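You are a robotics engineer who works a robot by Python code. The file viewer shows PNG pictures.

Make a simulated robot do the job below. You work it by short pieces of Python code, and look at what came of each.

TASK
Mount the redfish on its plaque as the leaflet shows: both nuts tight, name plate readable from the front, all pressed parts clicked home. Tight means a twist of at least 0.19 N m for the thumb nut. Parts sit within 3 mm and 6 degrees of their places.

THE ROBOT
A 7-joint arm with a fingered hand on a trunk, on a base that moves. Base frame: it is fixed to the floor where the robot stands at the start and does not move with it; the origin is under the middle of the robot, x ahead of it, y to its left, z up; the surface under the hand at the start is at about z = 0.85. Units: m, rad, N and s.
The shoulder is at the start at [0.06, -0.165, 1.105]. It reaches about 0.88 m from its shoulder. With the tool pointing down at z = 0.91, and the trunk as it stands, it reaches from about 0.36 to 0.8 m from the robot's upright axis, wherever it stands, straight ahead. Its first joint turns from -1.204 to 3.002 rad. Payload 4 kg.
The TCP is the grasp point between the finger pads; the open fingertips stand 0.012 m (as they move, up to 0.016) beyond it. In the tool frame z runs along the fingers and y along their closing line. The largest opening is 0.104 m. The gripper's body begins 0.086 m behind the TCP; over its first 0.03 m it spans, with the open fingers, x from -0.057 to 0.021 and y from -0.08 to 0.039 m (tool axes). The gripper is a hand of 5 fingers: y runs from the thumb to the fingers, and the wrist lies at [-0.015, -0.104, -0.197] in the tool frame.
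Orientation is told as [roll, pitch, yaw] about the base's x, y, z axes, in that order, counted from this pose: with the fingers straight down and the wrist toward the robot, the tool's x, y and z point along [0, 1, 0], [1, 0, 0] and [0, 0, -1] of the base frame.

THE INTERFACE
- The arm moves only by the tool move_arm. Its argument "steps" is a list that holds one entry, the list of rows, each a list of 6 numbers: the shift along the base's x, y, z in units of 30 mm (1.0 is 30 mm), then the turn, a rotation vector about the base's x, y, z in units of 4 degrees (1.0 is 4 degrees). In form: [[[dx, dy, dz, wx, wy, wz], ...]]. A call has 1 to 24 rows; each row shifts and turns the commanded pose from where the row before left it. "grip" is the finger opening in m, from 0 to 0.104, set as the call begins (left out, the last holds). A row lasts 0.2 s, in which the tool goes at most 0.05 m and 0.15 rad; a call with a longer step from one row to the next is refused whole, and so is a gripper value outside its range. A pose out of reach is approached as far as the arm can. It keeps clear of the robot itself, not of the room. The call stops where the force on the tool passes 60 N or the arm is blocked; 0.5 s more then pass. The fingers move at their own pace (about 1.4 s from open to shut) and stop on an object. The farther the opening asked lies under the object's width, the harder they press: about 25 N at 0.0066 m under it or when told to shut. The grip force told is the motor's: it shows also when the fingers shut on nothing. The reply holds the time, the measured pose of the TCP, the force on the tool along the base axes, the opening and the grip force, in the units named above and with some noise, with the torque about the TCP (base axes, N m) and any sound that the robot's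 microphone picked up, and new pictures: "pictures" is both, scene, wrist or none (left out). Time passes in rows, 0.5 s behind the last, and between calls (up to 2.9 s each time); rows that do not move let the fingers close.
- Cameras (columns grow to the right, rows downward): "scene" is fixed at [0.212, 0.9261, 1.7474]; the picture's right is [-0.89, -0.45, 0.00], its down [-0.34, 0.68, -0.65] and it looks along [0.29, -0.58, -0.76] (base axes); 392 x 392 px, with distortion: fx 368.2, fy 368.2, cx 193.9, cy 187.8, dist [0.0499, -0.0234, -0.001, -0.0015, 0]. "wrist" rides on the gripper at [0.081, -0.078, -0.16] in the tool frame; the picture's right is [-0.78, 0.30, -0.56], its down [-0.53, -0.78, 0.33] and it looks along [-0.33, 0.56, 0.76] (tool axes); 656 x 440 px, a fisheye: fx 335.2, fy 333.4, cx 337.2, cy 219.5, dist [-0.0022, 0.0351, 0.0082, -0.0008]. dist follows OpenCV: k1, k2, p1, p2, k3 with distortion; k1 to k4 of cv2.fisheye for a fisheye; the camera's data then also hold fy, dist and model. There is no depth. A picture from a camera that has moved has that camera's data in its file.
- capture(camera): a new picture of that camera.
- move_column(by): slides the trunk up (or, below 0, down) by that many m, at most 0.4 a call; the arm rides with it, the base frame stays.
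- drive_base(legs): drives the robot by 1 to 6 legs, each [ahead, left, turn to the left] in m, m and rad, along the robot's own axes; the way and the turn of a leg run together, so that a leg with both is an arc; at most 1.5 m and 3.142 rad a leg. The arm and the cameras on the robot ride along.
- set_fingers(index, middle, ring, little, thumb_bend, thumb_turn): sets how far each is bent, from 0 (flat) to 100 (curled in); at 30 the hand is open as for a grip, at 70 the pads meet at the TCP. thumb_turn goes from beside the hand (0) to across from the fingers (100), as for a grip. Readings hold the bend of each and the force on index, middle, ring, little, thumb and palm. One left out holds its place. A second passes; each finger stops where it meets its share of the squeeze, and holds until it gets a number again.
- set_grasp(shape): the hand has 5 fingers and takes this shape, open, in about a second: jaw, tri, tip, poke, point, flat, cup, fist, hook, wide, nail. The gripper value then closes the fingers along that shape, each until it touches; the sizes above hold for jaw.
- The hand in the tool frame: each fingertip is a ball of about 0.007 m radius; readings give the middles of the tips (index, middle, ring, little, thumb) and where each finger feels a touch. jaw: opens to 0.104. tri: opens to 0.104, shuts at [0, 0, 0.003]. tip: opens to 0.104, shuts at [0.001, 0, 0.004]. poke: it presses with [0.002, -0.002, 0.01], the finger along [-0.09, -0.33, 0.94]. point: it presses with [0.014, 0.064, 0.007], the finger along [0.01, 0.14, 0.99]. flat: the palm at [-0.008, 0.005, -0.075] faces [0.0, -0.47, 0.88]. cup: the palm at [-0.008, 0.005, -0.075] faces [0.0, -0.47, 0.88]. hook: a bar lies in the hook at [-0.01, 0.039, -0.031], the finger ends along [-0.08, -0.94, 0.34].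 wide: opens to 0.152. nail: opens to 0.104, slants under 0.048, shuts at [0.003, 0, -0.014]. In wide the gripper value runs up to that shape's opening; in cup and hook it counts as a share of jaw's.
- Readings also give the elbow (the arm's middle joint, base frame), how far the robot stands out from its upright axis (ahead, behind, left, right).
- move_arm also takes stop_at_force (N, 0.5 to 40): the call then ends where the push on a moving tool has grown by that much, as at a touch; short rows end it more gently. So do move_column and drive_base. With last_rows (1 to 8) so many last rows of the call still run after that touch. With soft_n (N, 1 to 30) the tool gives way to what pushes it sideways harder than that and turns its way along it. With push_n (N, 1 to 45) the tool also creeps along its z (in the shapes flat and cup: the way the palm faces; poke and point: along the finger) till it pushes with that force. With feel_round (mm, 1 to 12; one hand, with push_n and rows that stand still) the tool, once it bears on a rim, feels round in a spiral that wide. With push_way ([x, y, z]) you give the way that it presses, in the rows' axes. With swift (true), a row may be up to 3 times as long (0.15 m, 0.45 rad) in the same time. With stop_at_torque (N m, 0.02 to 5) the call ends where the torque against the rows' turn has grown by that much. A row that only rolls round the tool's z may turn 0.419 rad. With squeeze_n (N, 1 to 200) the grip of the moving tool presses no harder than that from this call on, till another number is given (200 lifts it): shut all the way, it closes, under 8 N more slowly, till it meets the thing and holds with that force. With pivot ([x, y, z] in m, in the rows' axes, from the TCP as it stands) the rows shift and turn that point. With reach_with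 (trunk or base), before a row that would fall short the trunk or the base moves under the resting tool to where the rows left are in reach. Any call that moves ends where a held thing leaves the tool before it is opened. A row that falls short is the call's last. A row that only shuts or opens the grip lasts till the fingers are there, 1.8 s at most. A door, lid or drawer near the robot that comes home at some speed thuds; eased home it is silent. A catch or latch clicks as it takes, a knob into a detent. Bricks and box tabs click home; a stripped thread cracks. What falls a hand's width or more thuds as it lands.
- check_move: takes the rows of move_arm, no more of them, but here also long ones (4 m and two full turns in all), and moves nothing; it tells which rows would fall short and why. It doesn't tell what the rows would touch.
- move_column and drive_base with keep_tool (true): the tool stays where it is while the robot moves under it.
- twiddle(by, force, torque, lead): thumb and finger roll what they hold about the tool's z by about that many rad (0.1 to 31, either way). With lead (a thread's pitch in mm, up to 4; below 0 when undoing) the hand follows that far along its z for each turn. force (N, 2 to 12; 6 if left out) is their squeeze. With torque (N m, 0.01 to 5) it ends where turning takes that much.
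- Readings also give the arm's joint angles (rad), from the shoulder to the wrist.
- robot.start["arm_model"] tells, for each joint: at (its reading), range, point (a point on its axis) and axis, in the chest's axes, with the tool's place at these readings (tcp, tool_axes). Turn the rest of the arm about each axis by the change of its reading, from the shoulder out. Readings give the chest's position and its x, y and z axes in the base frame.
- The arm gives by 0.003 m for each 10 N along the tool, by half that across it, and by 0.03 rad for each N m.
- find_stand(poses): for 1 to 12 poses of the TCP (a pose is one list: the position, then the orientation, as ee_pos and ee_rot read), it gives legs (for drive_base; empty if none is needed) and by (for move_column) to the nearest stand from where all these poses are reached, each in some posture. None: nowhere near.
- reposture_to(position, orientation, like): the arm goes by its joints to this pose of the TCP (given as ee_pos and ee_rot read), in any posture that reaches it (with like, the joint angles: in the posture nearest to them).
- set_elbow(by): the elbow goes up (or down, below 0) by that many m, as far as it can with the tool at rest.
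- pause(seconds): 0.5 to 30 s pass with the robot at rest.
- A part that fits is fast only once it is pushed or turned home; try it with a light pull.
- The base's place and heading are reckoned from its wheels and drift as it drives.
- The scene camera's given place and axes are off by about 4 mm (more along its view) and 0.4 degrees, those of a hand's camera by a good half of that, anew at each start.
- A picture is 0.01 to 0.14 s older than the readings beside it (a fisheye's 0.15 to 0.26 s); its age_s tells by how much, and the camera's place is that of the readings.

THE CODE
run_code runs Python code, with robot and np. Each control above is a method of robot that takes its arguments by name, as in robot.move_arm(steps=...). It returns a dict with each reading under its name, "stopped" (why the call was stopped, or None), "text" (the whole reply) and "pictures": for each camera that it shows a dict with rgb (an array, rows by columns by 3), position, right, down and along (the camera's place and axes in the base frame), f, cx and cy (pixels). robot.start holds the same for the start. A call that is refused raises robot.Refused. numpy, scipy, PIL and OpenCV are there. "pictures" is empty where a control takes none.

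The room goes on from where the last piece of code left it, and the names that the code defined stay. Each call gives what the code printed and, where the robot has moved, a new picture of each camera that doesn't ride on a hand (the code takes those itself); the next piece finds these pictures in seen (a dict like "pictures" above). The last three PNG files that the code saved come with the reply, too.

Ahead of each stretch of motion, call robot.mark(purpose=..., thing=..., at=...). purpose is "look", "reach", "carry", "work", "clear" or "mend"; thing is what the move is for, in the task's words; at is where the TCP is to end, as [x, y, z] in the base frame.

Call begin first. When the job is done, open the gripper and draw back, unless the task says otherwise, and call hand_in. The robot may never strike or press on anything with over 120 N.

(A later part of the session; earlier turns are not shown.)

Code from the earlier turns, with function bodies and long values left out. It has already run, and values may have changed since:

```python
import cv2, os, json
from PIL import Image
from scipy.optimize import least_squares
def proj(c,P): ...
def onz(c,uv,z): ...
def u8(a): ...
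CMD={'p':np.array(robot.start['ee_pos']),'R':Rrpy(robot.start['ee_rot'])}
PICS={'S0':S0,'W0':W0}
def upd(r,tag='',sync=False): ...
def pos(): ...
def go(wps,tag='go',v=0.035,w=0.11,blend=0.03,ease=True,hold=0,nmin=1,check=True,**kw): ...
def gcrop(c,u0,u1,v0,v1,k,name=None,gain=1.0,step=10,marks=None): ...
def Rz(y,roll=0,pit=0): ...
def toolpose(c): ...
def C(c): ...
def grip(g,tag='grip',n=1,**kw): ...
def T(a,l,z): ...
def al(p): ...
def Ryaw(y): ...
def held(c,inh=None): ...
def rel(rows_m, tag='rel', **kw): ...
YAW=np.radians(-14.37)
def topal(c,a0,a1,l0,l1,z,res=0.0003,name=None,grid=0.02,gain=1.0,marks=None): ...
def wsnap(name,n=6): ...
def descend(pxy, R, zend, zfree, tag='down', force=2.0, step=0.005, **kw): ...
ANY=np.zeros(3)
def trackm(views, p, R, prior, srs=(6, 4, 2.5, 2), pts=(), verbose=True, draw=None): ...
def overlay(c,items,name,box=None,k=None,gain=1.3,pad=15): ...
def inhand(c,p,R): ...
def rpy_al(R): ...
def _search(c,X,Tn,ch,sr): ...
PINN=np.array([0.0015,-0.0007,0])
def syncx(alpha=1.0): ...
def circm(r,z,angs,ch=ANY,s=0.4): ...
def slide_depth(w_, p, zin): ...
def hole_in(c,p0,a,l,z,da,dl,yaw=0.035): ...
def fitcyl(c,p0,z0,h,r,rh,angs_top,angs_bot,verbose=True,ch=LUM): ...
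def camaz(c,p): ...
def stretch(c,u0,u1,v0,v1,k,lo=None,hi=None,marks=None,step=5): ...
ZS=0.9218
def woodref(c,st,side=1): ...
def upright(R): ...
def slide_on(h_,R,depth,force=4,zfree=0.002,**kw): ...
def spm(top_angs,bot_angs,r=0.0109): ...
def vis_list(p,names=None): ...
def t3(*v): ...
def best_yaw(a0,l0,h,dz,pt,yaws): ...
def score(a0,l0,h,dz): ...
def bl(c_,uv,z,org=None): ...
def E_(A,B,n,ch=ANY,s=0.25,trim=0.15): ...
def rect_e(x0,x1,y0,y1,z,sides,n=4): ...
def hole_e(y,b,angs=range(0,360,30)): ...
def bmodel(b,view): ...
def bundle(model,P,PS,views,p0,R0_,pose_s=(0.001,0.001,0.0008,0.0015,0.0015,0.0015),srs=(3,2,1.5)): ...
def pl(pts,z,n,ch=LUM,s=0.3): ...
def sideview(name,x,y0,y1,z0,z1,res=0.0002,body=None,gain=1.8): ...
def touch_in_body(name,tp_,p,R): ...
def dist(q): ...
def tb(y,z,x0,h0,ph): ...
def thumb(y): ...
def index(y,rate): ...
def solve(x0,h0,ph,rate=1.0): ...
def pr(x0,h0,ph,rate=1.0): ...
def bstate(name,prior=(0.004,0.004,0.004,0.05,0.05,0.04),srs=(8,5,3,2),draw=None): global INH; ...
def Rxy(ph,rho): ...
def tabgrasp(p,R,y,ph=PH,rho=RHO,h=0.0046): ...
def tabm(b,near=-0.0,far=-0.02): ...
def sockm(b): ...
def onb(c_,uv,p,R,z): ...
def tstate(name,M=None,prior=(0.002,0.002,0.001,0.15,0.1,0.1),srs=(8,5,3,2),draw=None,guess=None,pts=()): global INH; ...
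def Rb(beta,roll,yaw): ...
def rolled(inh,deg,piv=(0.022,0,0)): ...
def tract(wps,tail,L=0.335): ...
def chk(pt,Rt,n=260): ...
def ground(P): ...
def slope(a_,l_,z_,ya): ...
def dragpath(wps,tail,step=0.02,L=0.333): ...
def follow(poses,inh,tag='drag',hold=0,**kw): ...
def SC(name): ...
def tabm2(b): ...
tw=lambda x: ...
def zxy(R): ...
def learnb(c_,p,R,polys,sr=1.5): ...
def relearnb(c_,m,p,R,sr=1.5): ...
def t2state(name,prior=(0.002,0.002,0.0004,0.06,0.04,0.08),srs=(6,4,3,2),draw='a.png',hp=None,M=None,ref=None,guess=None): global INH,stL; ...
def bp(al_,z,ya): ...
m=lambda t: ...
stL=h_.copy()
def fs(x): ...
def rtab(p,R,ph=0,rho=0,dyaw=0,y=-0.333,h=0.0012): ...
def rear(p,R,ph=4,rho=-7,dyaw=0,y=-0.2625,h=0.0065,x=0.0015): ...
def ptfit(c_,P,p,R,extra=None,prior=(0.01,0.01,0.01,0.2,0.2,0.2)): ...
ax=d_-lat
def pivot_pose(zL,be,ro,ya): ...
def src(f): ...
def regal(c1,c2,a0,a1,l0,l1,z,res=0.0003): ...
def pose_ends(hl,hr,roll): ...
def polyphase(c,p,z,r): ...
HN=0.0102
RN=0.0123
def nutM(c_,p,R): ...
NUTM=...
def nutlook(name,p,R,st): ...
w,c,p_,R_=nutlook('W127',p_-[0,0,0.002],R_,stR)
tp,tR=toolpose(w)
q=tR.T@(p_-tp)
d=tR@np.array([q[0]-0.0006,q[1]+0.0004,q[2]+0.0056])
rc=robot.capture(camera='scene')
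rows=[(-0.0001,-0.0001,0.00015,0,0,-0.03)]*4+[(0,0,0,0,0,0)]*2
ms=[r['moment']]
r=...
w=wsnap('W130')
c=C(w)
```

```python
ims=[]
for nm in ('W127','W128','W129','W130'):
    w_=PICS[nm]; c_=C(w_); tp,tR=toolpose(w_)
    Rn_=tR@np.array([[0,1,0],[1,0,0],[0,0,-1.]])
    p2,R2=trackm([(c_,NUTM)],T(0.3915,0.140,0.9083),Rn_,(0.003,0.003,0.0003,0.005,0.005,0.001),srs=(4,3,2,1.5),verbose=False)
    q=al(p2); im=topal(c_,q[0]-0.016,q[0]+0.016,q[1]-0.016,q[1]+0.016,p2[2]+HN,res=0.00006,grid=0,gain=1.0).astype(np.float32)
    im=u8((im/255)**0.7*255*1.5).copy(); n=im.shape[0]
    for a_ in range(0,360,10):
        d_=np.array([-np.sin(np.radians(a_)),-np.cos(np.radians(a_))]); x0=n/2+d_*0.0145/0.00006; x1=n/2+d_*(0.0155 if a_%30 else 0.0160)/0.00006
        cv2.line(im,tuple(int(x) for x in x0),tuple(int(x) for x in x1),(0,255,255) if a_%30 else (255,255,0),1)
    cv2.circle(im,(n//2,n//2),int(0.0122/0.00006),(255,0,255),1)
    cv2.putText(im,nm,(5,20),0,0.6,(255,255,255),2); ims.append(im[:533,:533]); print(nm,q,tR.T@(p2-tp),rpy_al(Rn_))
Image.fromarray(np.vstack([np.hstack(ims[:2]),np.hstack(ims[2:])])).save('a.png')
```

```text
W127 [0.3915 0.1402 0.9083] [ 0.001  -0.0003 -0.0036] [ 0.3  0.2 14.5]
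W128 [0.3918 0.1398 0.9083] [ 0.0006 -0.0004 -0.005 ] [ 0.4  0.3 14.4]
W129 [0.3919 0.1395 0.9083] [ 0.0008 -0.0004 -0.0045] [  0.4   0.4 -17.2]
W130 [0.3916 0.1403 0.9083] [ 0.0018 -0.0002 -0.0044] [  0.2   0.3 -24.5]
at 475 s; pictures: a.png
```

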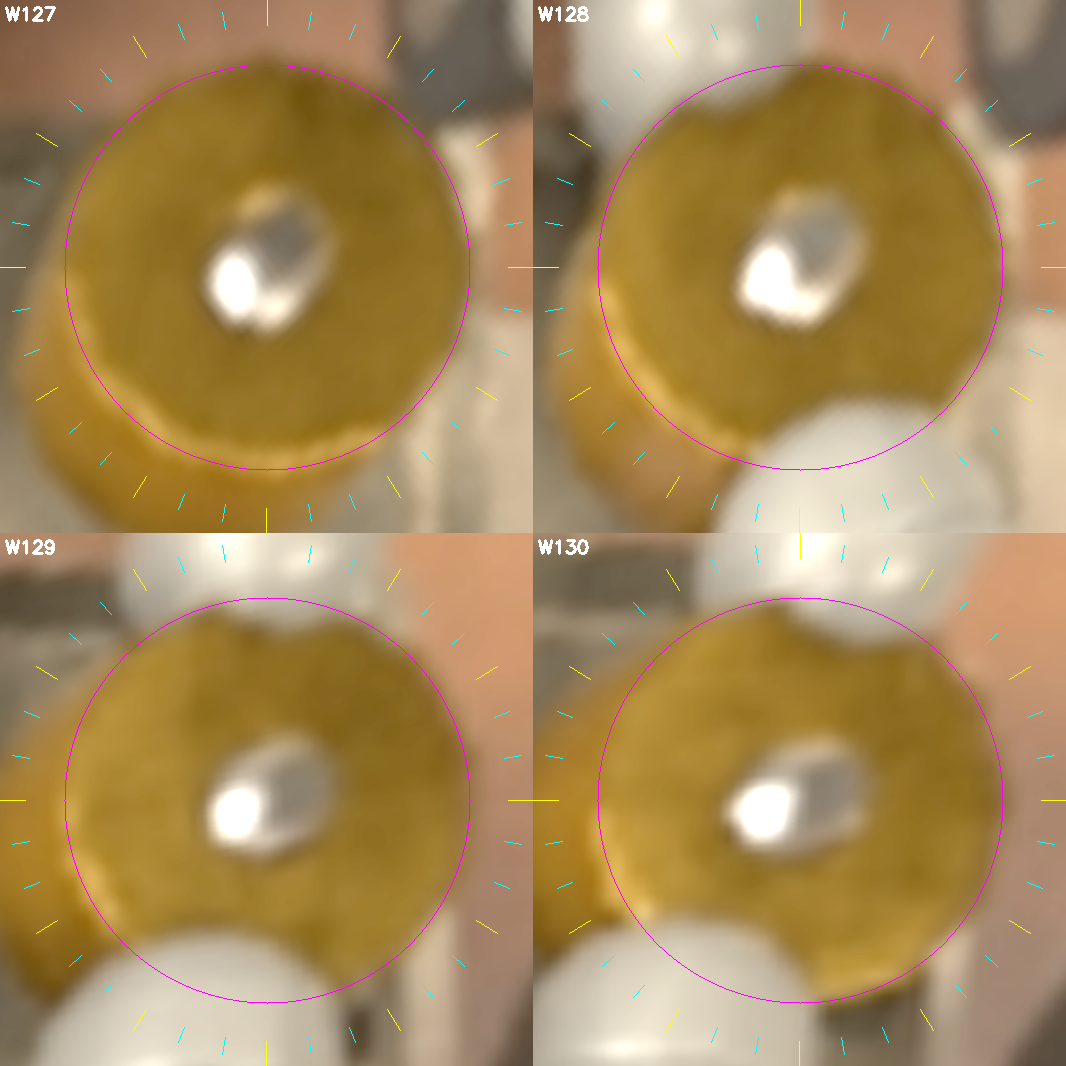

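```python
import matplotlib; matplotlib.use('Agg'); import matplotlib.pyplot as plt
def nutprofile(nm,pc,arcs):
    w_=PICS[nm]; c_=C(w_); tp,tR=toolpose(w_)
    Rn_=tR@np.array([[0,1,0],[1,0,0],[0,0,-1.]])
    p2,R2=trackm([(c_,NUTM)],pc,Rn_,(0.003,0.003,0.0003,0.005,0.005,0.001),srs=(4,3,2,1.5),verbose=False)
    out=[]
    for (a0,a1,z) in arcs:
        an=np.arange(a0,a1,2.); m=circm(RN,z,an,ch=np.array([0.3,0.3,-0.9]))
        m['ch']=np.tile(ANY,(len(an),1)).astype(float)
        X=m['X']@Rn_.T+p2; e,nr,ok=_search(c_,X,m['T']@Rn_.T,m['ch'],2)[:3]
        Q=al(onz(c_,e,p2[2]+z)-p2); th=np.degrees(np.arctan2(Q[:,1],Q[:,0])); rr=np.hypot(Q[:,0],Q[:,1])
        out.append((np.degrees(np.unwrap(np.radians(th[ok]))),rr[ok]))
    return out
fig,ax=plt.subplots(4,1,figsize=(12,10))
for k,nm in enumerate(('W127','W128','W129','W130')):
    o=nutprofile(nm,T(0.3915,0.140,0.9083),[(-140,-20,HN),(75,150,0.0),(30,90,HN)])
    A=[];y=[]
    for j,(th,rr) in enumerate(o):
        res=rr-np.polyval(np.polyfit(th,rr,2),th); ax[k].plot(th,res*1e3,'.-'); 
        X=np.c_[np.cos(np.radians(12*th)),np.sin(np.radians(12*th))]; co=np.linalg.lstsq(X,res,rcond=None)[0]
        print(nm,j,'amp %.2f phase %.1f'%(np.hypot(*co)*1e3,(np.degrees(np.arctan2(co[1],co[0]))/12)%30))
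    ax[k].set_xticks(range(-180,181,30)); ax[k].grid(); ax[k].set_ylim(-.6,.6); ax[k].set_title(nm)
plt.tight_layout(); plt.savefig('a.png',dpi=90); plt.close()
```

```text
Traceback (most recent call last):
  File "code222", line 2, in <module>
    import matplotlib; matplotlib.use('Agg'); import matplotlib.pyplot as plt
    ^^^^^^^^^^^^^^^^^
ModuleNotFoundError: No module named 'matplotlib'
at 475 s; pictures: none, as the robot has not moved
```

```python
def nutprofile(nm,pc,arcs):
    w_=PICS[nm]; c_=C(w_); tp,tR=toolpose(w_)
    Rn_=tR@np.array([[0,1,0],[1,0,0],[0,0,-1.]])
    p2,R2=trackm([(c_,NUTM)],pc,Rn_,(0.003,0.003,0.0003,0.005,0.005,0.001),srs=(4,3,2,1.5),verbose=False)
    out=[]
    for (a0,a1,z) in arcs:
        an=np.arange(a0,a1,2.); m=circm(RN,z,an)
        X=m['X']@Rn_.T+p2; e,nr,ok=_search(c_,X,m['T']@Rn_.T,m['ch'],2)[:3]
        Q=al(onz(c_,e,p2[2]+z)-p2); th=np.degrees(np.arctan2(Q[:,1],Q[:,0])); rr=np.hypot(Q[:,0],Q[:,1])
        out.append((np.degrees(np.unwrap(np.radians(th[ok]))),rr[ok]))
    return out
def nutphase(nm,pc,arcs=((-140,-20,HN),(75,150,0.0),(30,90,HN))):
    s=''
    for j,(th,rr) in enumerate(nutprofile(nm,pc,arcs)):
        if len(th)<12: s+=' | -'; continue
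        t_=(th-th.mean())/50; X=np.c_[np.cos(np.radians(12*th)),np.sin(np.radians(12*th)),np.ones(len(th)),t_,t_**2]
        co=least_squares(lambda x:(X@x-rr*1e3),np.r_[0,0,12,0,0],loss='soft_l1',f_scale=0.1).x
        s+=' | amp %.2f phase %.1f rms %.2f'%(np.hypot(*co[:2]),(np.degrees(np.arctan2(co[1],co[0]))/12)%30,np.std(X@co-rr*1e3))
    print(nm,s)
for nm in ('W127','W128','W129','W130'): nutphase(nm,T(0.3915,0.140,0.9083))
```

```text
W127  | amp 0.12 phase 2.3 rms 0.11 | amp 0.15 phase 28.4 rms 0.08 | amp 0.22 phase 16.5 rms 0.37
W128  | amp 0.07 phase 20.0 rms 0.14 | amp 0.15 phase 3.9 rms 0.24 | amp 0.27 phase 12.5 rms 0.23
W129  | amp 0.19 phase 11.1 rms 0.17 | amp 0.21 phase 16.0 rms 0.10 | amp 0.10 phase 22.9 rms 0.36
W130  | amp 0.18 phase 1.5 rms 0.14 | amp 0.30 phase 28.7 rms 0.15 | amp 0.24 phase 8.3 rms 0.20
at 475 s; pictures: none, as the robot has not moved
```

```python
def turn_rows(center,angs,dz=0.0,shift=(0,0,0)):
    p=CMD['p'].copy(); rows=[]; n=len(angs)
    for a_ in angs:
        q=center+Ryaw(a_)@(p-center); q[2]=p[2]+dz/n; q=q+np.array(shift)/n; center=center+np.array(shift)/n
        rows.append(np.r_[q-p,0,0,a_]); p=q
    return rows
r=rel([(0,0,0)]*2,tag='open',grip=0.031)
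nutc=T(0.3917,0.1400,0.9083)
syncx(0.7)
Rg=Rz(YAW+np.radians(22)); pg=nutc-Rg@np.array([0.0018,-0.0005,-0.0042])
r=go([(pg,Rg)],tag='back',v=0.01,w=0.14,hold=2)
w=wsnap('W131'); c=C(w); tp,tR=toolpose(w)
Rn_=tR@np.array([[0,1,0],[1,0,0],[0,0,-1.]])
p2,R2=trackm([(c,NUTM)],nutc,Rn_,(0.003,0.003,0.0003,0.005,0.005,0.001),srs=(4,3,2,1.5)); print(al(p2),tR.T@(p2-tp))
nutphase('W131',nutc,((-175,-5,HN),(75,200,0.0)))
nutphase('W127',nutc,((-175,-5,HN),(75,200,0.0)))
gcrop(c,265,385,230,335,9,'a.png',gain=1.4,step=10);
```

```text
open t=477.2 pos [0.4126, 0.0352, 0.9037] rot [0.004, 0.004, -0.68] F [-0.1, 0.3, -0.5] M [-0.02, 0.01, -0.02] w 0.0309 gf 0.1 ff [0.1, 0.0, 0.1, 0.1, 0.1, 0.0] 
   | mean force: [-0.43, 0.14, -0.29] | joints allow a turn about the tool's z of: [5.061, -1.047]
back t=479.4 pos [0.4188, 0.0393, 0.9042] rot [0.004, -0.001, 0.136] F [-0.9, -0.6, -0.9] M [0.0, 0.0, -0.01] w 0.0308 gf 0.0 ff [0.1, 0.0, 0.0, 0.0, 0.2, 0.0] 
   | mean force: [0.17, 0.36, 0.02] | joints allow a turn about the tool's z of: [5.76, -0.175]
   err [3.9 2.6 0.1] [ 0.23 -0.03  0.16]
  fit [ 1.3 -0.1  0. ] [-0. -0. -0.] sd [0.2 0.2 0.3] [0.3 0.3 0.1] n 32/41 med 0.23 p90 0.47
[0.393  0.1404 0.9083] [-0.0002 -0.0027 -0.0046]
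W131  | amp 0.16 phase 20.8 rms 0.31 | amp 0.21 phase 23.6 rms 0.20
W127  | amp 0.09 phase 1.3 rms 0.21 | amp 0.12 phase 29.7 rms 0.16
at 479 s; pictures: scene, a.png
```

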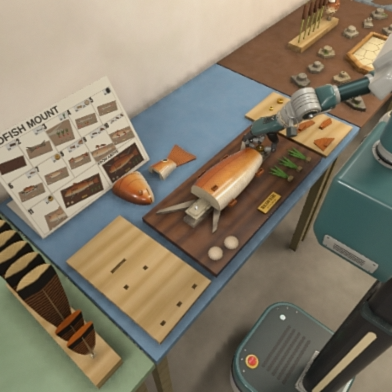

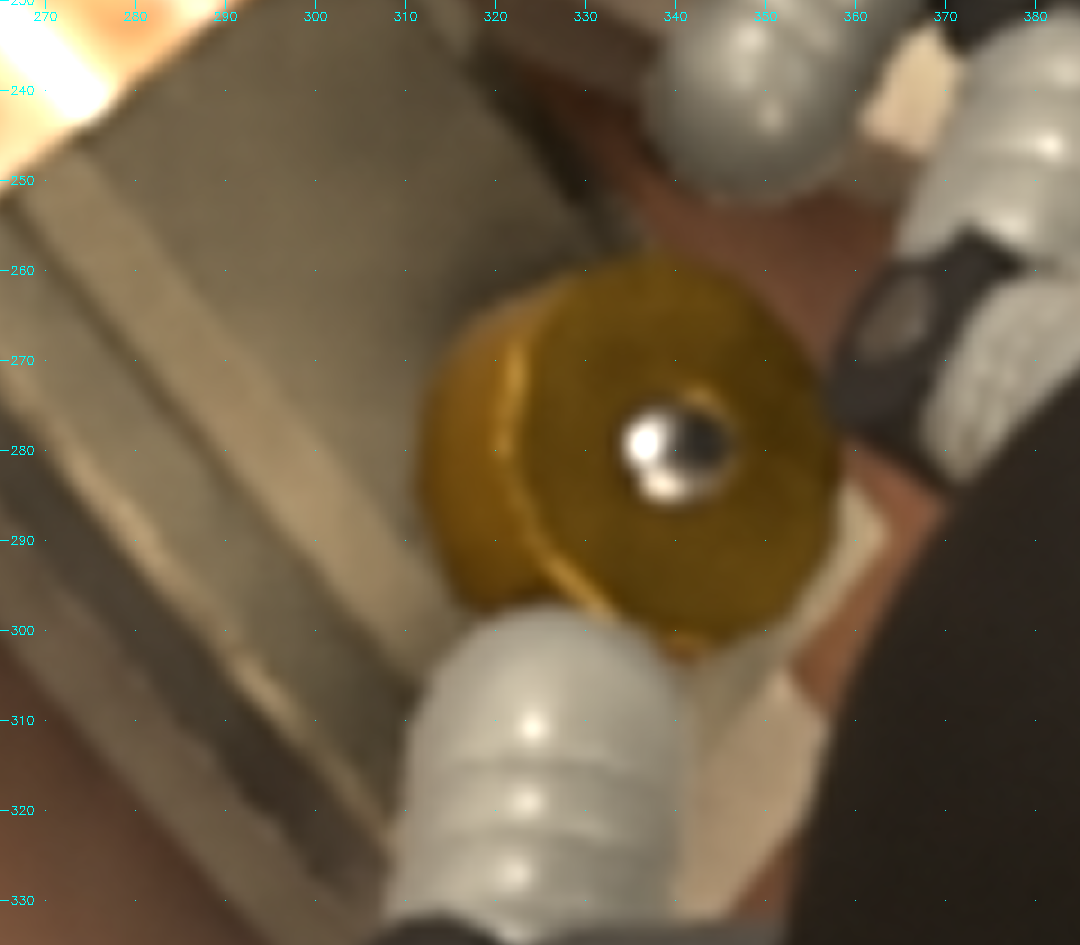

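```python
def nutin(name,pc):
    w_=wsnap(name); c_=C(w_); tp,tR=toolpose(w_); Rn_=tR@np.array([[0,1,0],[1,0,0],[0,0,-1.]])
    p2,R2=trackm([(c_,NUTM)],pc,Rn_,(0.003,0.003,0.0003,0.005,0.005,0.001),srs=(4,3,2,1.5),verbose=False); q=tR.T@(p2-tp); print('nut',al(p2),'in tool',q)
    gcrop(c_,265,385,230,335,9,'a.png',gain=1.4,step=10)
    return p2,q,tR
want=np.array([0.0016,-0.0006,-0.0044])
tgt=p2-tR@want
syncx(0.5); d=tgt-CMD['p']; print(d)
r=rel([d/2,d/2,(0,0,0),(0,0,0)],tag='centre')
p2,q,tR=nutin('W132',p2)
if np.linalg.norm((q-want)[:2])<0.0013:
    r=grip(0.0,squeeze_n=200,n=3); print(r['fingertips'])
    p2,q,tR=nutin('W133',p2)
```

```text
[-0.0002 -0.0009  0.    ]
centre t=480.2 pos [0.4188, 0.0366, 0.903] rot [0.002, -0.001, 0.135] F [-0.6, -0.4, -0.4] M [-0.02, 0.01, 0.0] w 0.0308 gf 0.0 ff [0.1, 0.0, 0.0, 0.0, 0.0, 0.0] 
   | mean force: [0.54, 0.39, 0.17] | joints allow a turn about the tool's z of: [5.76, -0.175]
nut [0.3929 0.1393 0.9084] in tool [ 0.0011 -0.003  -0.0046]
at 480 s; pictures: scene, a.png
```

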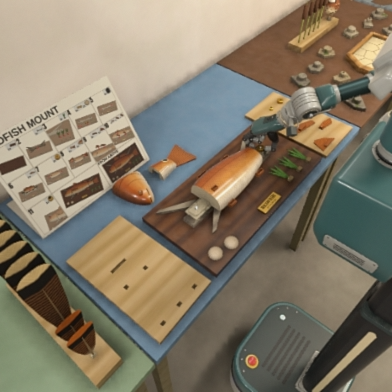

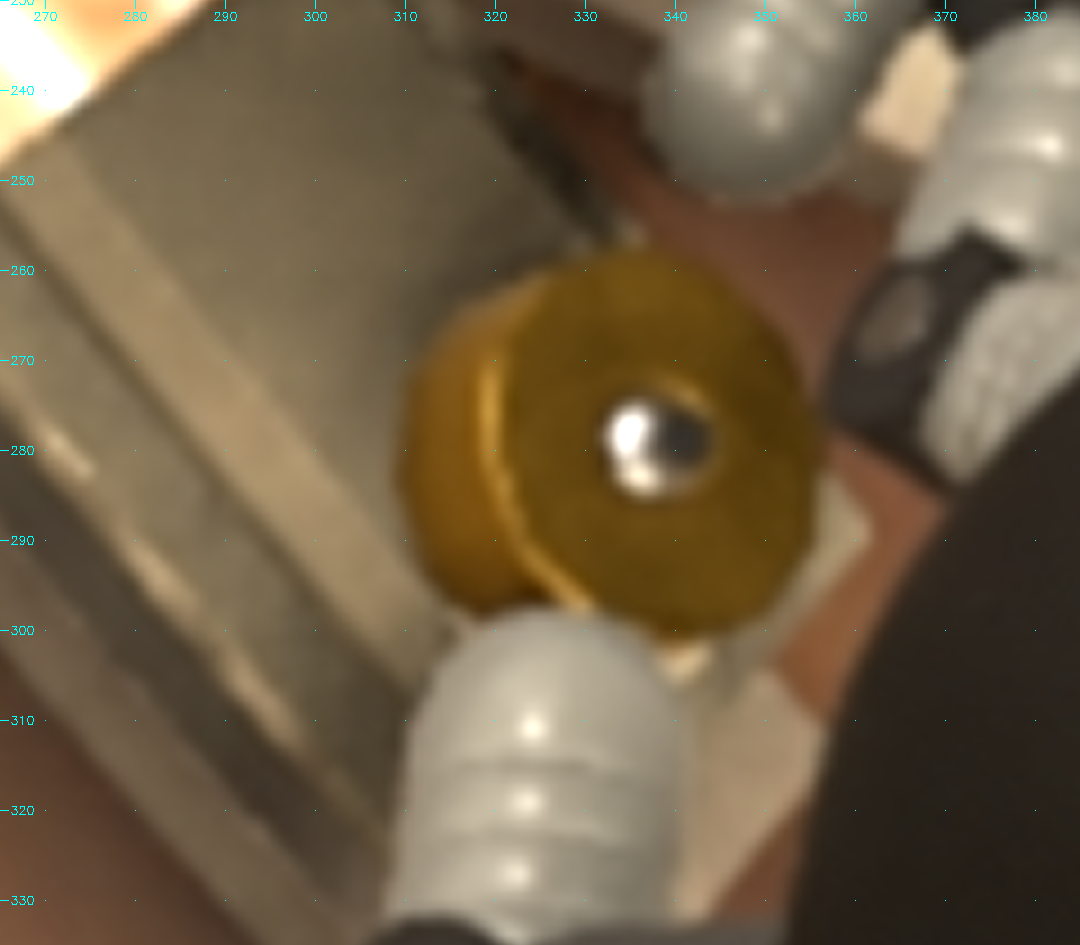

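```python
d=tR@(q-want); syncx(1.0)
r=rel([d/2,d/2,(0,0,0)],tag='centre')
p2,q,tR=nutin('W133',p2)
if np.linalg.norm((q-want)[:2])<0.0015:
    r=grip(0.0,squeeze_n=200,n=3); print(r['fingertips'])
    p2,q,tR=nutin('W134',p2)
```

```text
centre t=481.0 pos [0.4157, 0.0381, 0.9032] rot [0.004, -0.001, 0.135] F [0.2, 0.1, 0.6] M [0.0, 0.03, 0.0] w 0.0308 gf 0.0 ff [0.1, 0.1, 0.1, 0.1, 0.0, 0.0] 
   | joints allow a turn about the tool's z of: [5.76, -0.175]
nut [0.3913 0.1414 0.9083] in tool [ 0.0027 -0.0016 -0.0049]
grip t=482.6 pos [0.415, 0.0368, 0.9052] rot [0.001, 0.0, 0.132] F [-1.0, -0.9, 2.6] M [0.01, 0.05, -0.05] w 0.0165 gf 24.9 ff [20.7, 0.1, 0.0, 0.0, 22.3, 0.0] 
   | mean force: [-0.33, -0.54, 0.45] | touch: [[0.0035, 0.0119, -0.0096], -, -, -, [0.0004, -0.0132, -0.0087]] | joints allow a turn about the tool's z of: [5.76, -0.175]
[[0.0034, 0.0152, -0.0132], [-0.0079, -0.0039, -0.0528], [-0.0255, -0.0071, -0.061], [-0.0364, -0.0065, -0.0668], [0.0021, -0.0178, -0.015]]
nut [0.3915 0.1395 0.9084] in tool [ 0.0013 -0.0001 -0.0031]
at 483 s; pictures: scene, a.png
```

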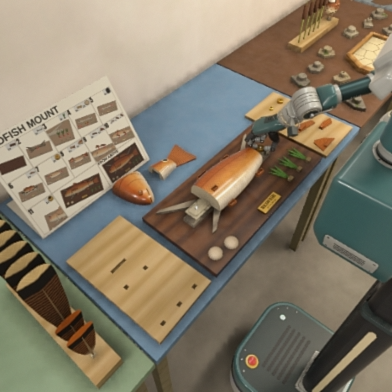

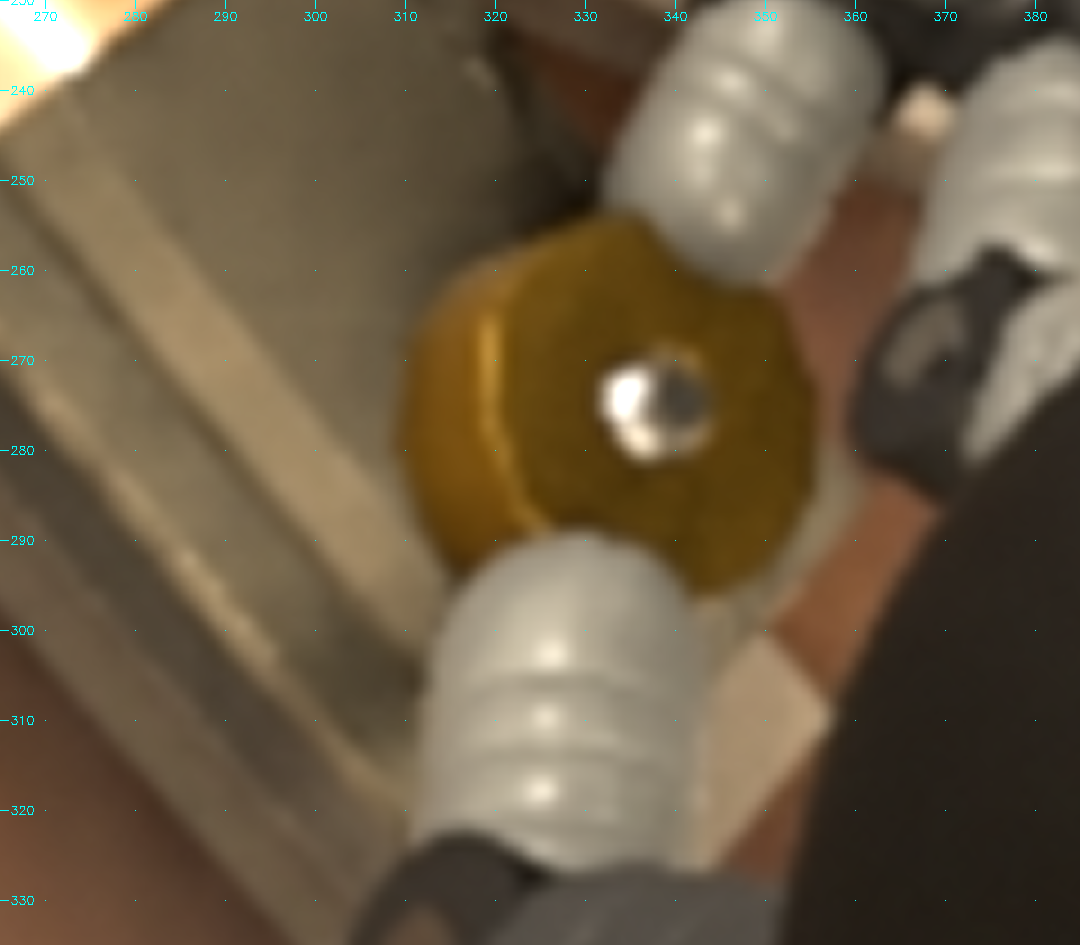

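```python
syncx(0.5)
cen=CMD['p']+CMD['R']@np.r_[q[:2],0]
r=rel(turn_rows(cen,[-0.035]*8),tag='tighten',stop_at_torque=0.28); print(r['fingertips'])
p2,q,tR=nutin('W135',p2); nutphase('W134',p2); nutphase('W135',p2)
```

```text
tighten t=484.9 pos [0.4148, 0.0371, 0.9053] rot [0.008, -0.002, -0.138] F [-0.3, -1.3, 2.4] M [0.03, -0.11, 0.16] w 0.0156 gf 24.7 ff [24.1, 0.0, 0.0, 0.0, 25.2, 0.0] 
   | touch: [[0.0005, 0.0101, -0.0079], -, -, -, [-0.0023, -0.0114, -0.0117]] | joints allow a turn about the tool's z of: [5.585, -0.524]
[[0.0049, 0.0149, -0.0133], [-0.0085, -0.0013, -0.0588], [-0.0259, -0.0047, -0.0658], [-0.0366, -0.0056, -0.0712], [-0.0011, -0.0177, -0.0138]]
nut [0.3913 0.1399 0.9084] in tool [ 0.0007 -0.0008 -0.0034]
W134  | amp 0.14 phase 24.3 rms 0.08 | amp 0.16 phase 20.7 rms 0.09 | amp 0.25 phase 24.4 rms 0.19
W135  | amp 0.13 phase 23.4 rms 0.14 | amp 0.09 phase 23.6 rms 0.09 | amp 0.08 phase 8.4 rms 0.11
at 485 s; pictures: scene, a.png
```

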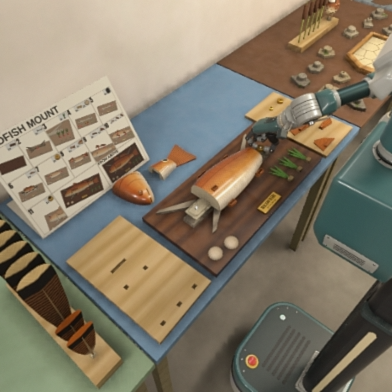

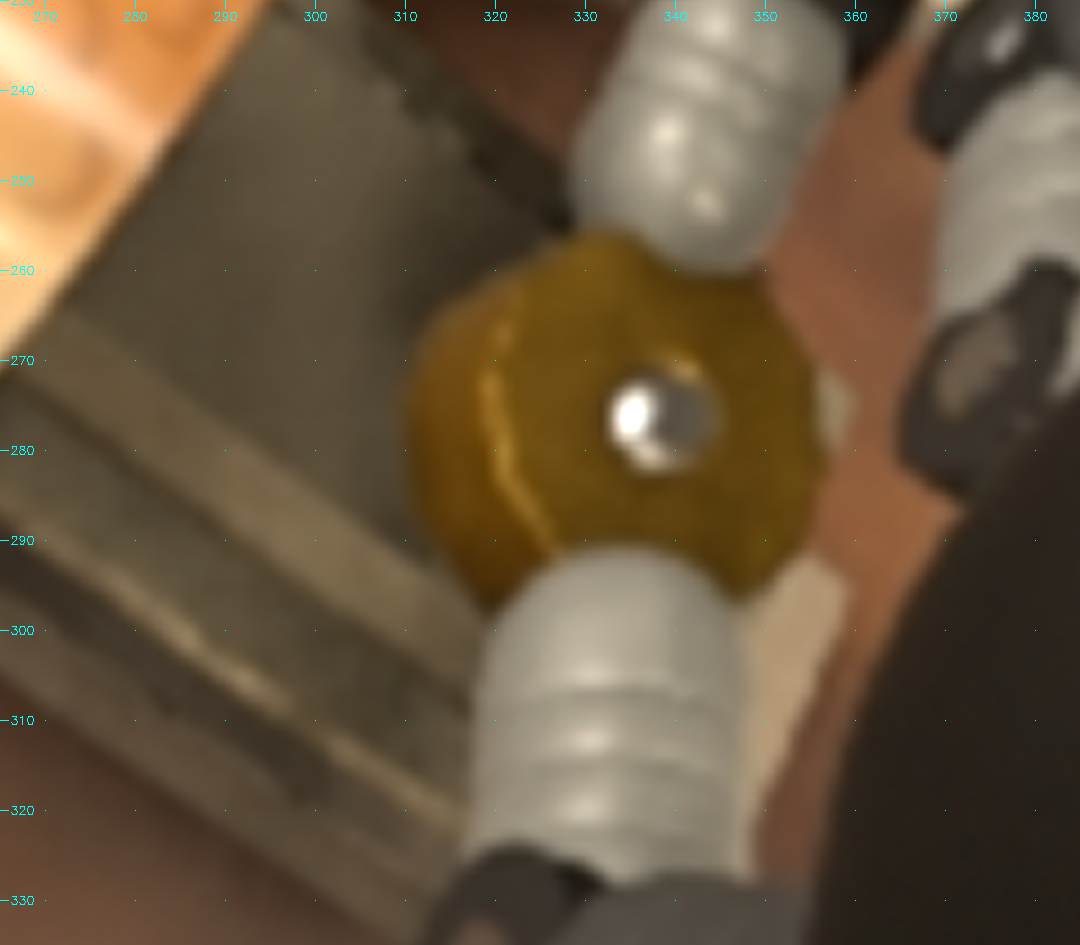

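```python
cen=CMD['p']+CMD['R']@np.r_[q[:2],0]
r=rel(turn_rows(cen,[-0.035]*9),tag='tighten',stop_at_torque=0.13); print(r['fingertips'])
p2,q,tR=nutin('W136',p2); nutphase('W136',p2)
```

```text
tighten t=487.9 pos [0.4153, 0.0351, 0.9043] rot [0.003, -0.002, -0.384] F [-1.2, 0.0, 2.6] M [0.04, -0.03, 0.32] w 0.0153 gf 24.6 ff [24.9, 0.0, 0.0, 0.0, 26.5, 0.1] STOP:stopped in row 8: the torque grew by the amount asked; the commanded pose is now the measured one
   | touch: [[-0.0011, 0.0102, -0.0076], -, -, -, [-0.0008, -0.0125, -0.0091]] | joints allow a turn about the tool's z of: [5.236, -0.698] | stopped in row 8: the torque grew by the amount asked; the commanded pose is now the measured one
[[0.0027, 0.015, -0.0122], [-0.0085, -0.0013, -0.0588], [-0.0259, -0.0047, -0.0658], [-0.0366, -0.0056, -0.0712], [0.0034, -0.0182, -0.014]]
nut [0.3917 0.1407 0.9084] in tool [ 0.0023 -0.0009 -0.0036]
W136  | amp 0.08 phase 6.3 rms 0.19 | amp 0.22 phase 3.5 rms 0.18 | amp 0.24 phase 1.0 rms 0.08
at 488 s; pictures: scene, a.png
```

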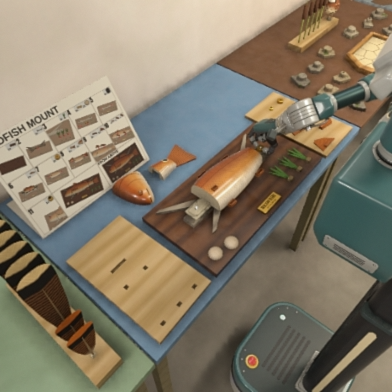

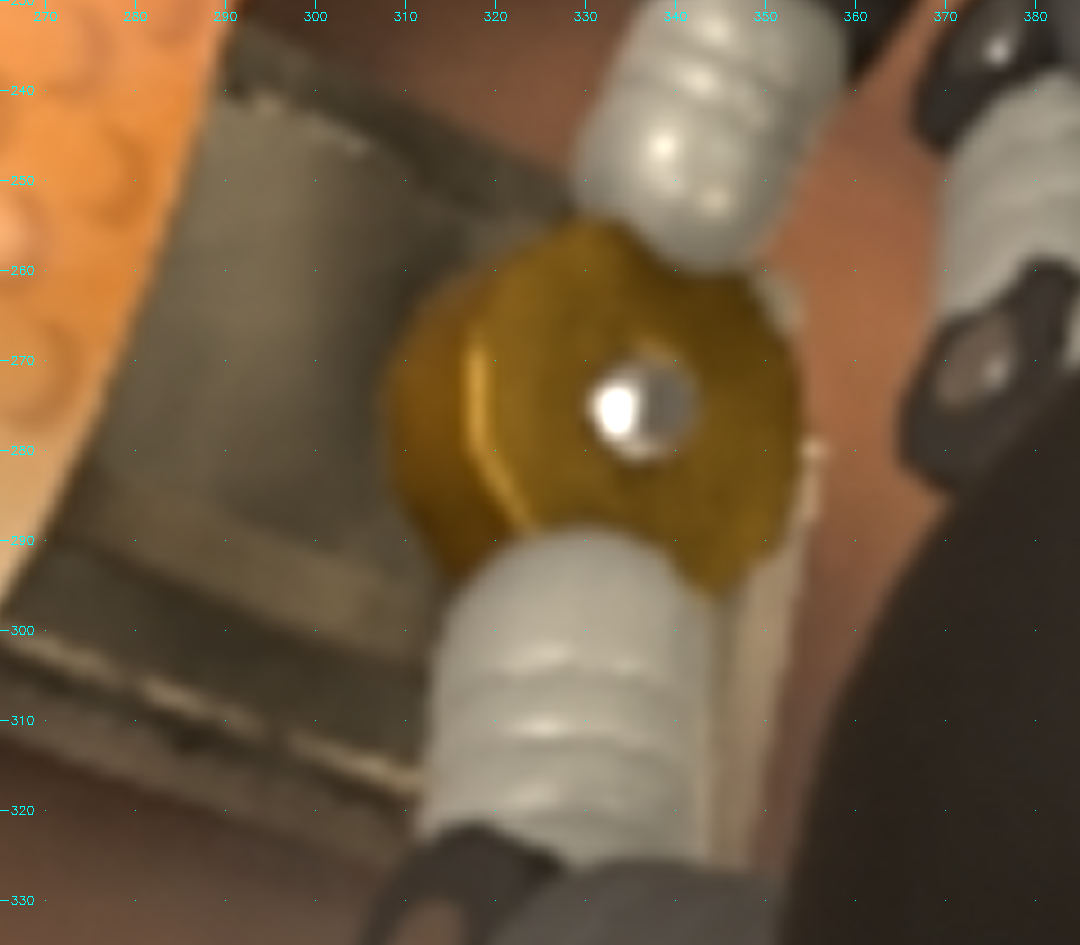

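```python
stR=np.r_[p2[:2],ZS]
robot.mark(purpose="clear",thing="thumb nut",at=[float(x) for x in pos()+[0,0,0.03]])
r=rel([(0,0,0)],tag='open',grip=0.036); syncx(0.7)
n2=T(0.5055,-0.178,0.864)
Rn2=Rz(YAW+np.radians(-35)); tgt=n2-Rn2@np.r_[PINN[:2],0]
robot.mark(purpose="reach",thing="thumb nut",at=[float(tgt[0]),float(tgt[1]),0.858])
p0=CMD['p'].copy()
r=go([(p0+[0,0,0.03],None),(T(0.47,-0.08,0.93),Rn2),(np.r_[tgt[:2],0.905],Rn2),(np.r_[tgt[:2],0.882],Rn2)],tag='to nut2',v=0.028,blend=0.012,hold=2)
w=wsnap('W137'); c=C(w)
n2b,hn,rn,rhn=fitcyl(c,n2,0.864,0.010,0.0123,0.0031,range(0,360,15),camaz(c,n2)+np.arange(-70,71,14))
tp,tR=toolpose(w); print('nut in tool',tR.T@(n2b-tp))
overlay(c,[circm(rn,hn,range(0,360,20))['X']+n2b],'a.png',box=(150,450,150,440),k=3.5,gain=1.3);
```

```text
open t=489.5 pos [0.4149, 0.0351, 0.9046] rot [0.005, -0.003, -0.393] F [0.8, 0.7, -0.2] M [0.03, -0.02, 0.02] w 0.0361 gf 0.0 ff [0.0, 0.0, 0.0, 0.0, 0.0, 0.0] 
   | mean force: [-0.83, 0.04, 0.77] | joints allow a turn about the tool's z of: [5.236, -0.698]
to nut2 t=493.2 pos [0.4456, -0.2997, 0.8791] rot [-0.005, -0.003, -0.857] F [-0.4, 0.7, 0.4] M [0.0, 0.0, 0.01] w 0.0359 gf 0.1 ff [0.1, 0.1, 0.0, 0.0, 0.1, 0.0] 
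   | mean force: [0.05, 0.05, 0.21] | joints allow a turn about the tool's z of: [1.92, -0.349]
   err [ 0.8 -0.3 -2.9] [-0.32  0.1   0.27]
cyl [ 0.5054 -0.1766  0.864 ] h 0.0103 r 0.0123 rh 0.0033 med 0.30
nut in tool [ 0.0022 -0.0013  0.0158]
at 493 s; pictures: scene, a.png
```

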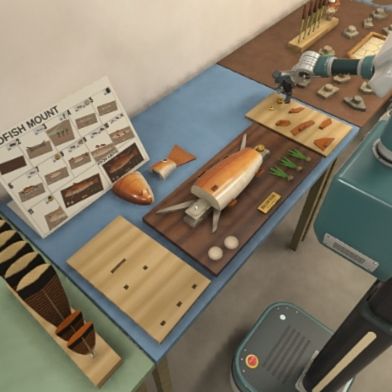

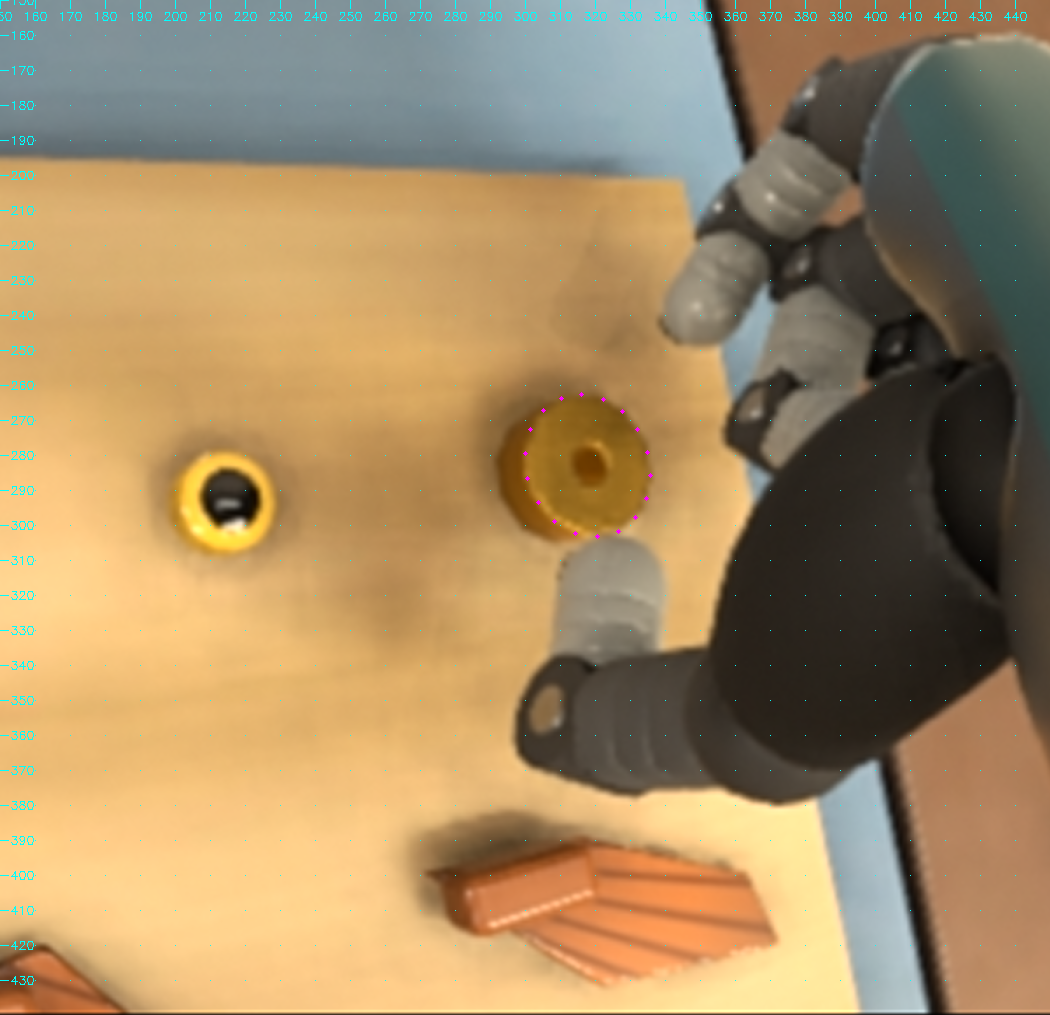

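```python
q=tR.T@(n2b-tp)
syncx(1.0)
tgt=CMD['p']+CMD['R']@np.r_[0.7*(q[:2]-PINN[:2]),0]
r=descend(tgt,Rn2,0.854,0.870,force=2.0,step=0.004)
if r['stopped'] and pos()[2]<0.861:
    r=rel([[0]*6],tag='pinch',grip=0.0,squeeze_n=8,push_n=2); print(r['fingertips'])
    w=wsnap('W138'); c=C(w); i1=gcrop(c,280,390,220,340,5,gain=1.5)
    robot.mark(purpose="carry",thing="thumb nut",at=[float(x) for x in stL])
    Image.fromarray(i1).save('a.png')
```

```text
down t=495.2 pos [0.4467, -0.299, 0.8576] rot [0.003, -0.003, -0.858] F [-0.7, -1.1, 0.3] M [-0.01, 0.01, 0.0] w 0.036 gf 0.0 ff [1.0, 0.0, 0.0, 0.0, 0.0, 0.0] STOP:stopped in row 6: the force on the tool changed by as much as was asked; the commanded pose now lies on the row's line, as far along as the tool got
   | touch: [[0.0051, 0.0215, -0.0064], -, -, -, -] | joints allow a turn about the tool's z of: [1.745, -0.349] | stopped in row 6: the force on the tool changed by as much as was asked; the commanded pose now lies on the row's line, as far along as the tool got
pinch t=497.3 pos [0.4463, -0.2992, 0.8576] rot [0.004, -0.003, -0.858] F [-0.1, 1.7, 4.0] M [0.04, 0.04, 0.02] w 0.0175 gf 7.8 ff [9.7, 0.0, 0.0, 0.0, 10.4, 0.0] 
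   | touch: [[0.0004, 0.0113, -0.0121], -, -, -, [-0.0001, -0.0132, -0.0108]] | joints allow a turn about the tool's z of: [1.745, -0.349]
[[0.003, 0.0162, -0.0122], [-0.0083, -0.0034, -0.0556], [-0.0247, -0.0071, -0.0637], [-0.0365, -0.0068, -0.0693], [0.0026, -0.0179, -0.0159]]
at 497 s; pictures: scene, a.png
```

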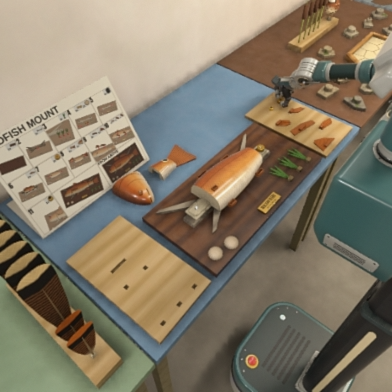

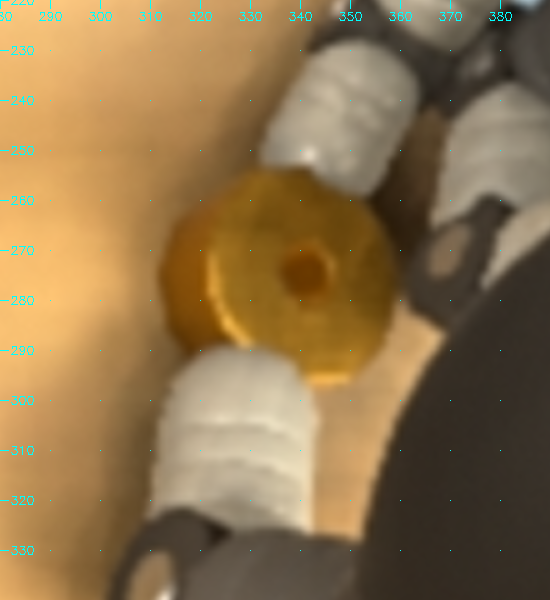

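```python
tp,tR=toolpose(w); Rnut=tR@np.array([[0,1,0],[1,0,0],[0,0,-1.]])
p_,R_=trackm([(c,NUTM)],np.r_[n2b[:2],0.864],Rnut,(0.002,0.002,0.0004,0.01,0.01,0.001),srs=(3,2,1.5))
INH=inhand(w,p_,R_); INH0=INH; print(INH[0])
Rs2=Rz(YAW+np.radians(25))
hov=stL+[0,0,0.024]-Rs2@INH[0]
p0=CMD['p'].copy()
r=rel([(0,0,0.004),(0,0,0.007),(0,0,0.010)],tag='lift')
r=go([(T(0.50,-0.12,0.94),Rz(YAW+np.radians(-30))),(T(0.46,0.15,0.985),Rz(YAW+np.radians(-5))),(np.r_[hov[:2],0.985],Rs2),(hov,Rs2)],tag='carry',v=0.044,w=0.14,blend=0.03,hold=2)
w=wsnap('W139'); c=C(w); gcrop(c,150,450,150,440,3.5,'b.png',gain=1.3,step=20,marks=proj(c,np.array([stL,stL-[0,0,0.0155]])))
p_,R_=trackm([(c,NUTM)],*held(w,INH0),(0.001,0.001,0.0005,0.05,0.05,0.001),srs=(3,2,1.5)); print(al(p_),rpy_al(R_))
Image.fromarray(topal(c,0.34,0.44,0.41,0.51,0.9063,res=0.00012,grid=0.01,gain=1.4,marks=stL)).save('a.png')
```

```text
fit [ 0.1 -0.4  0.1] [-0.2 -0.  -0. ] sd [0.3 0.2 0.4] [0.5 0.6 0.1] n 33/41 med 0.21 p90 0.75
[ 0.0011 -0.0004 -0.0061]
lift t=498.3 pos [0.4441, -0.2971, 0.8763] rot [0.003, -0.003, -0.858] F [-0.4, 0.0, -0.5] M [-0.01, 0.0, 0.0] w 0.0172 gf 8.1 ff [8.6, 0.1, 0.1, 0.0, 8.5, 0.1] 
   | touch: [[0.0007, 0.0109, -0.0102], -, -, -, [0.001, -0.0125, -0.0122]] | joints allow a turn about the tool's z of: [1.92, -0.349]
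carry t=502.4 pos [0.4918, 0.3483, 0.9382] rot [0.004, 0.007, 0.183] F [1.0, -0.8, 0.0] M [0.0, -0.02, 0.01] w 0.0171 gf 8.6 ff [8.0, 0.0, 0.0, 0.0, 7.9, 0.0] 
   | mean force: [0.47, 0.31, -0.77] | touch: [[0.0009, 0.0112, -0.0109], -, -, -, [0.0011, -0.0121, -0.0123]] | joints allow a turn about the tool's z of: [5.236, -0.873]
   err [-3.6  1.  -1.4] [ 0.15  0.44 -0.15]
  fit [-0.1  0.   0. ] [-2.1  0.5 -0. ] sd [0.4 0.3 0.4] [1.  1.7 0.1] n 38/41 med 0.26 p90 0.75
[0.3891 0.4595 0.9445] [-2.1  0.9 24.9]
at 502 s; pictures: scene, b.png, a.png
```

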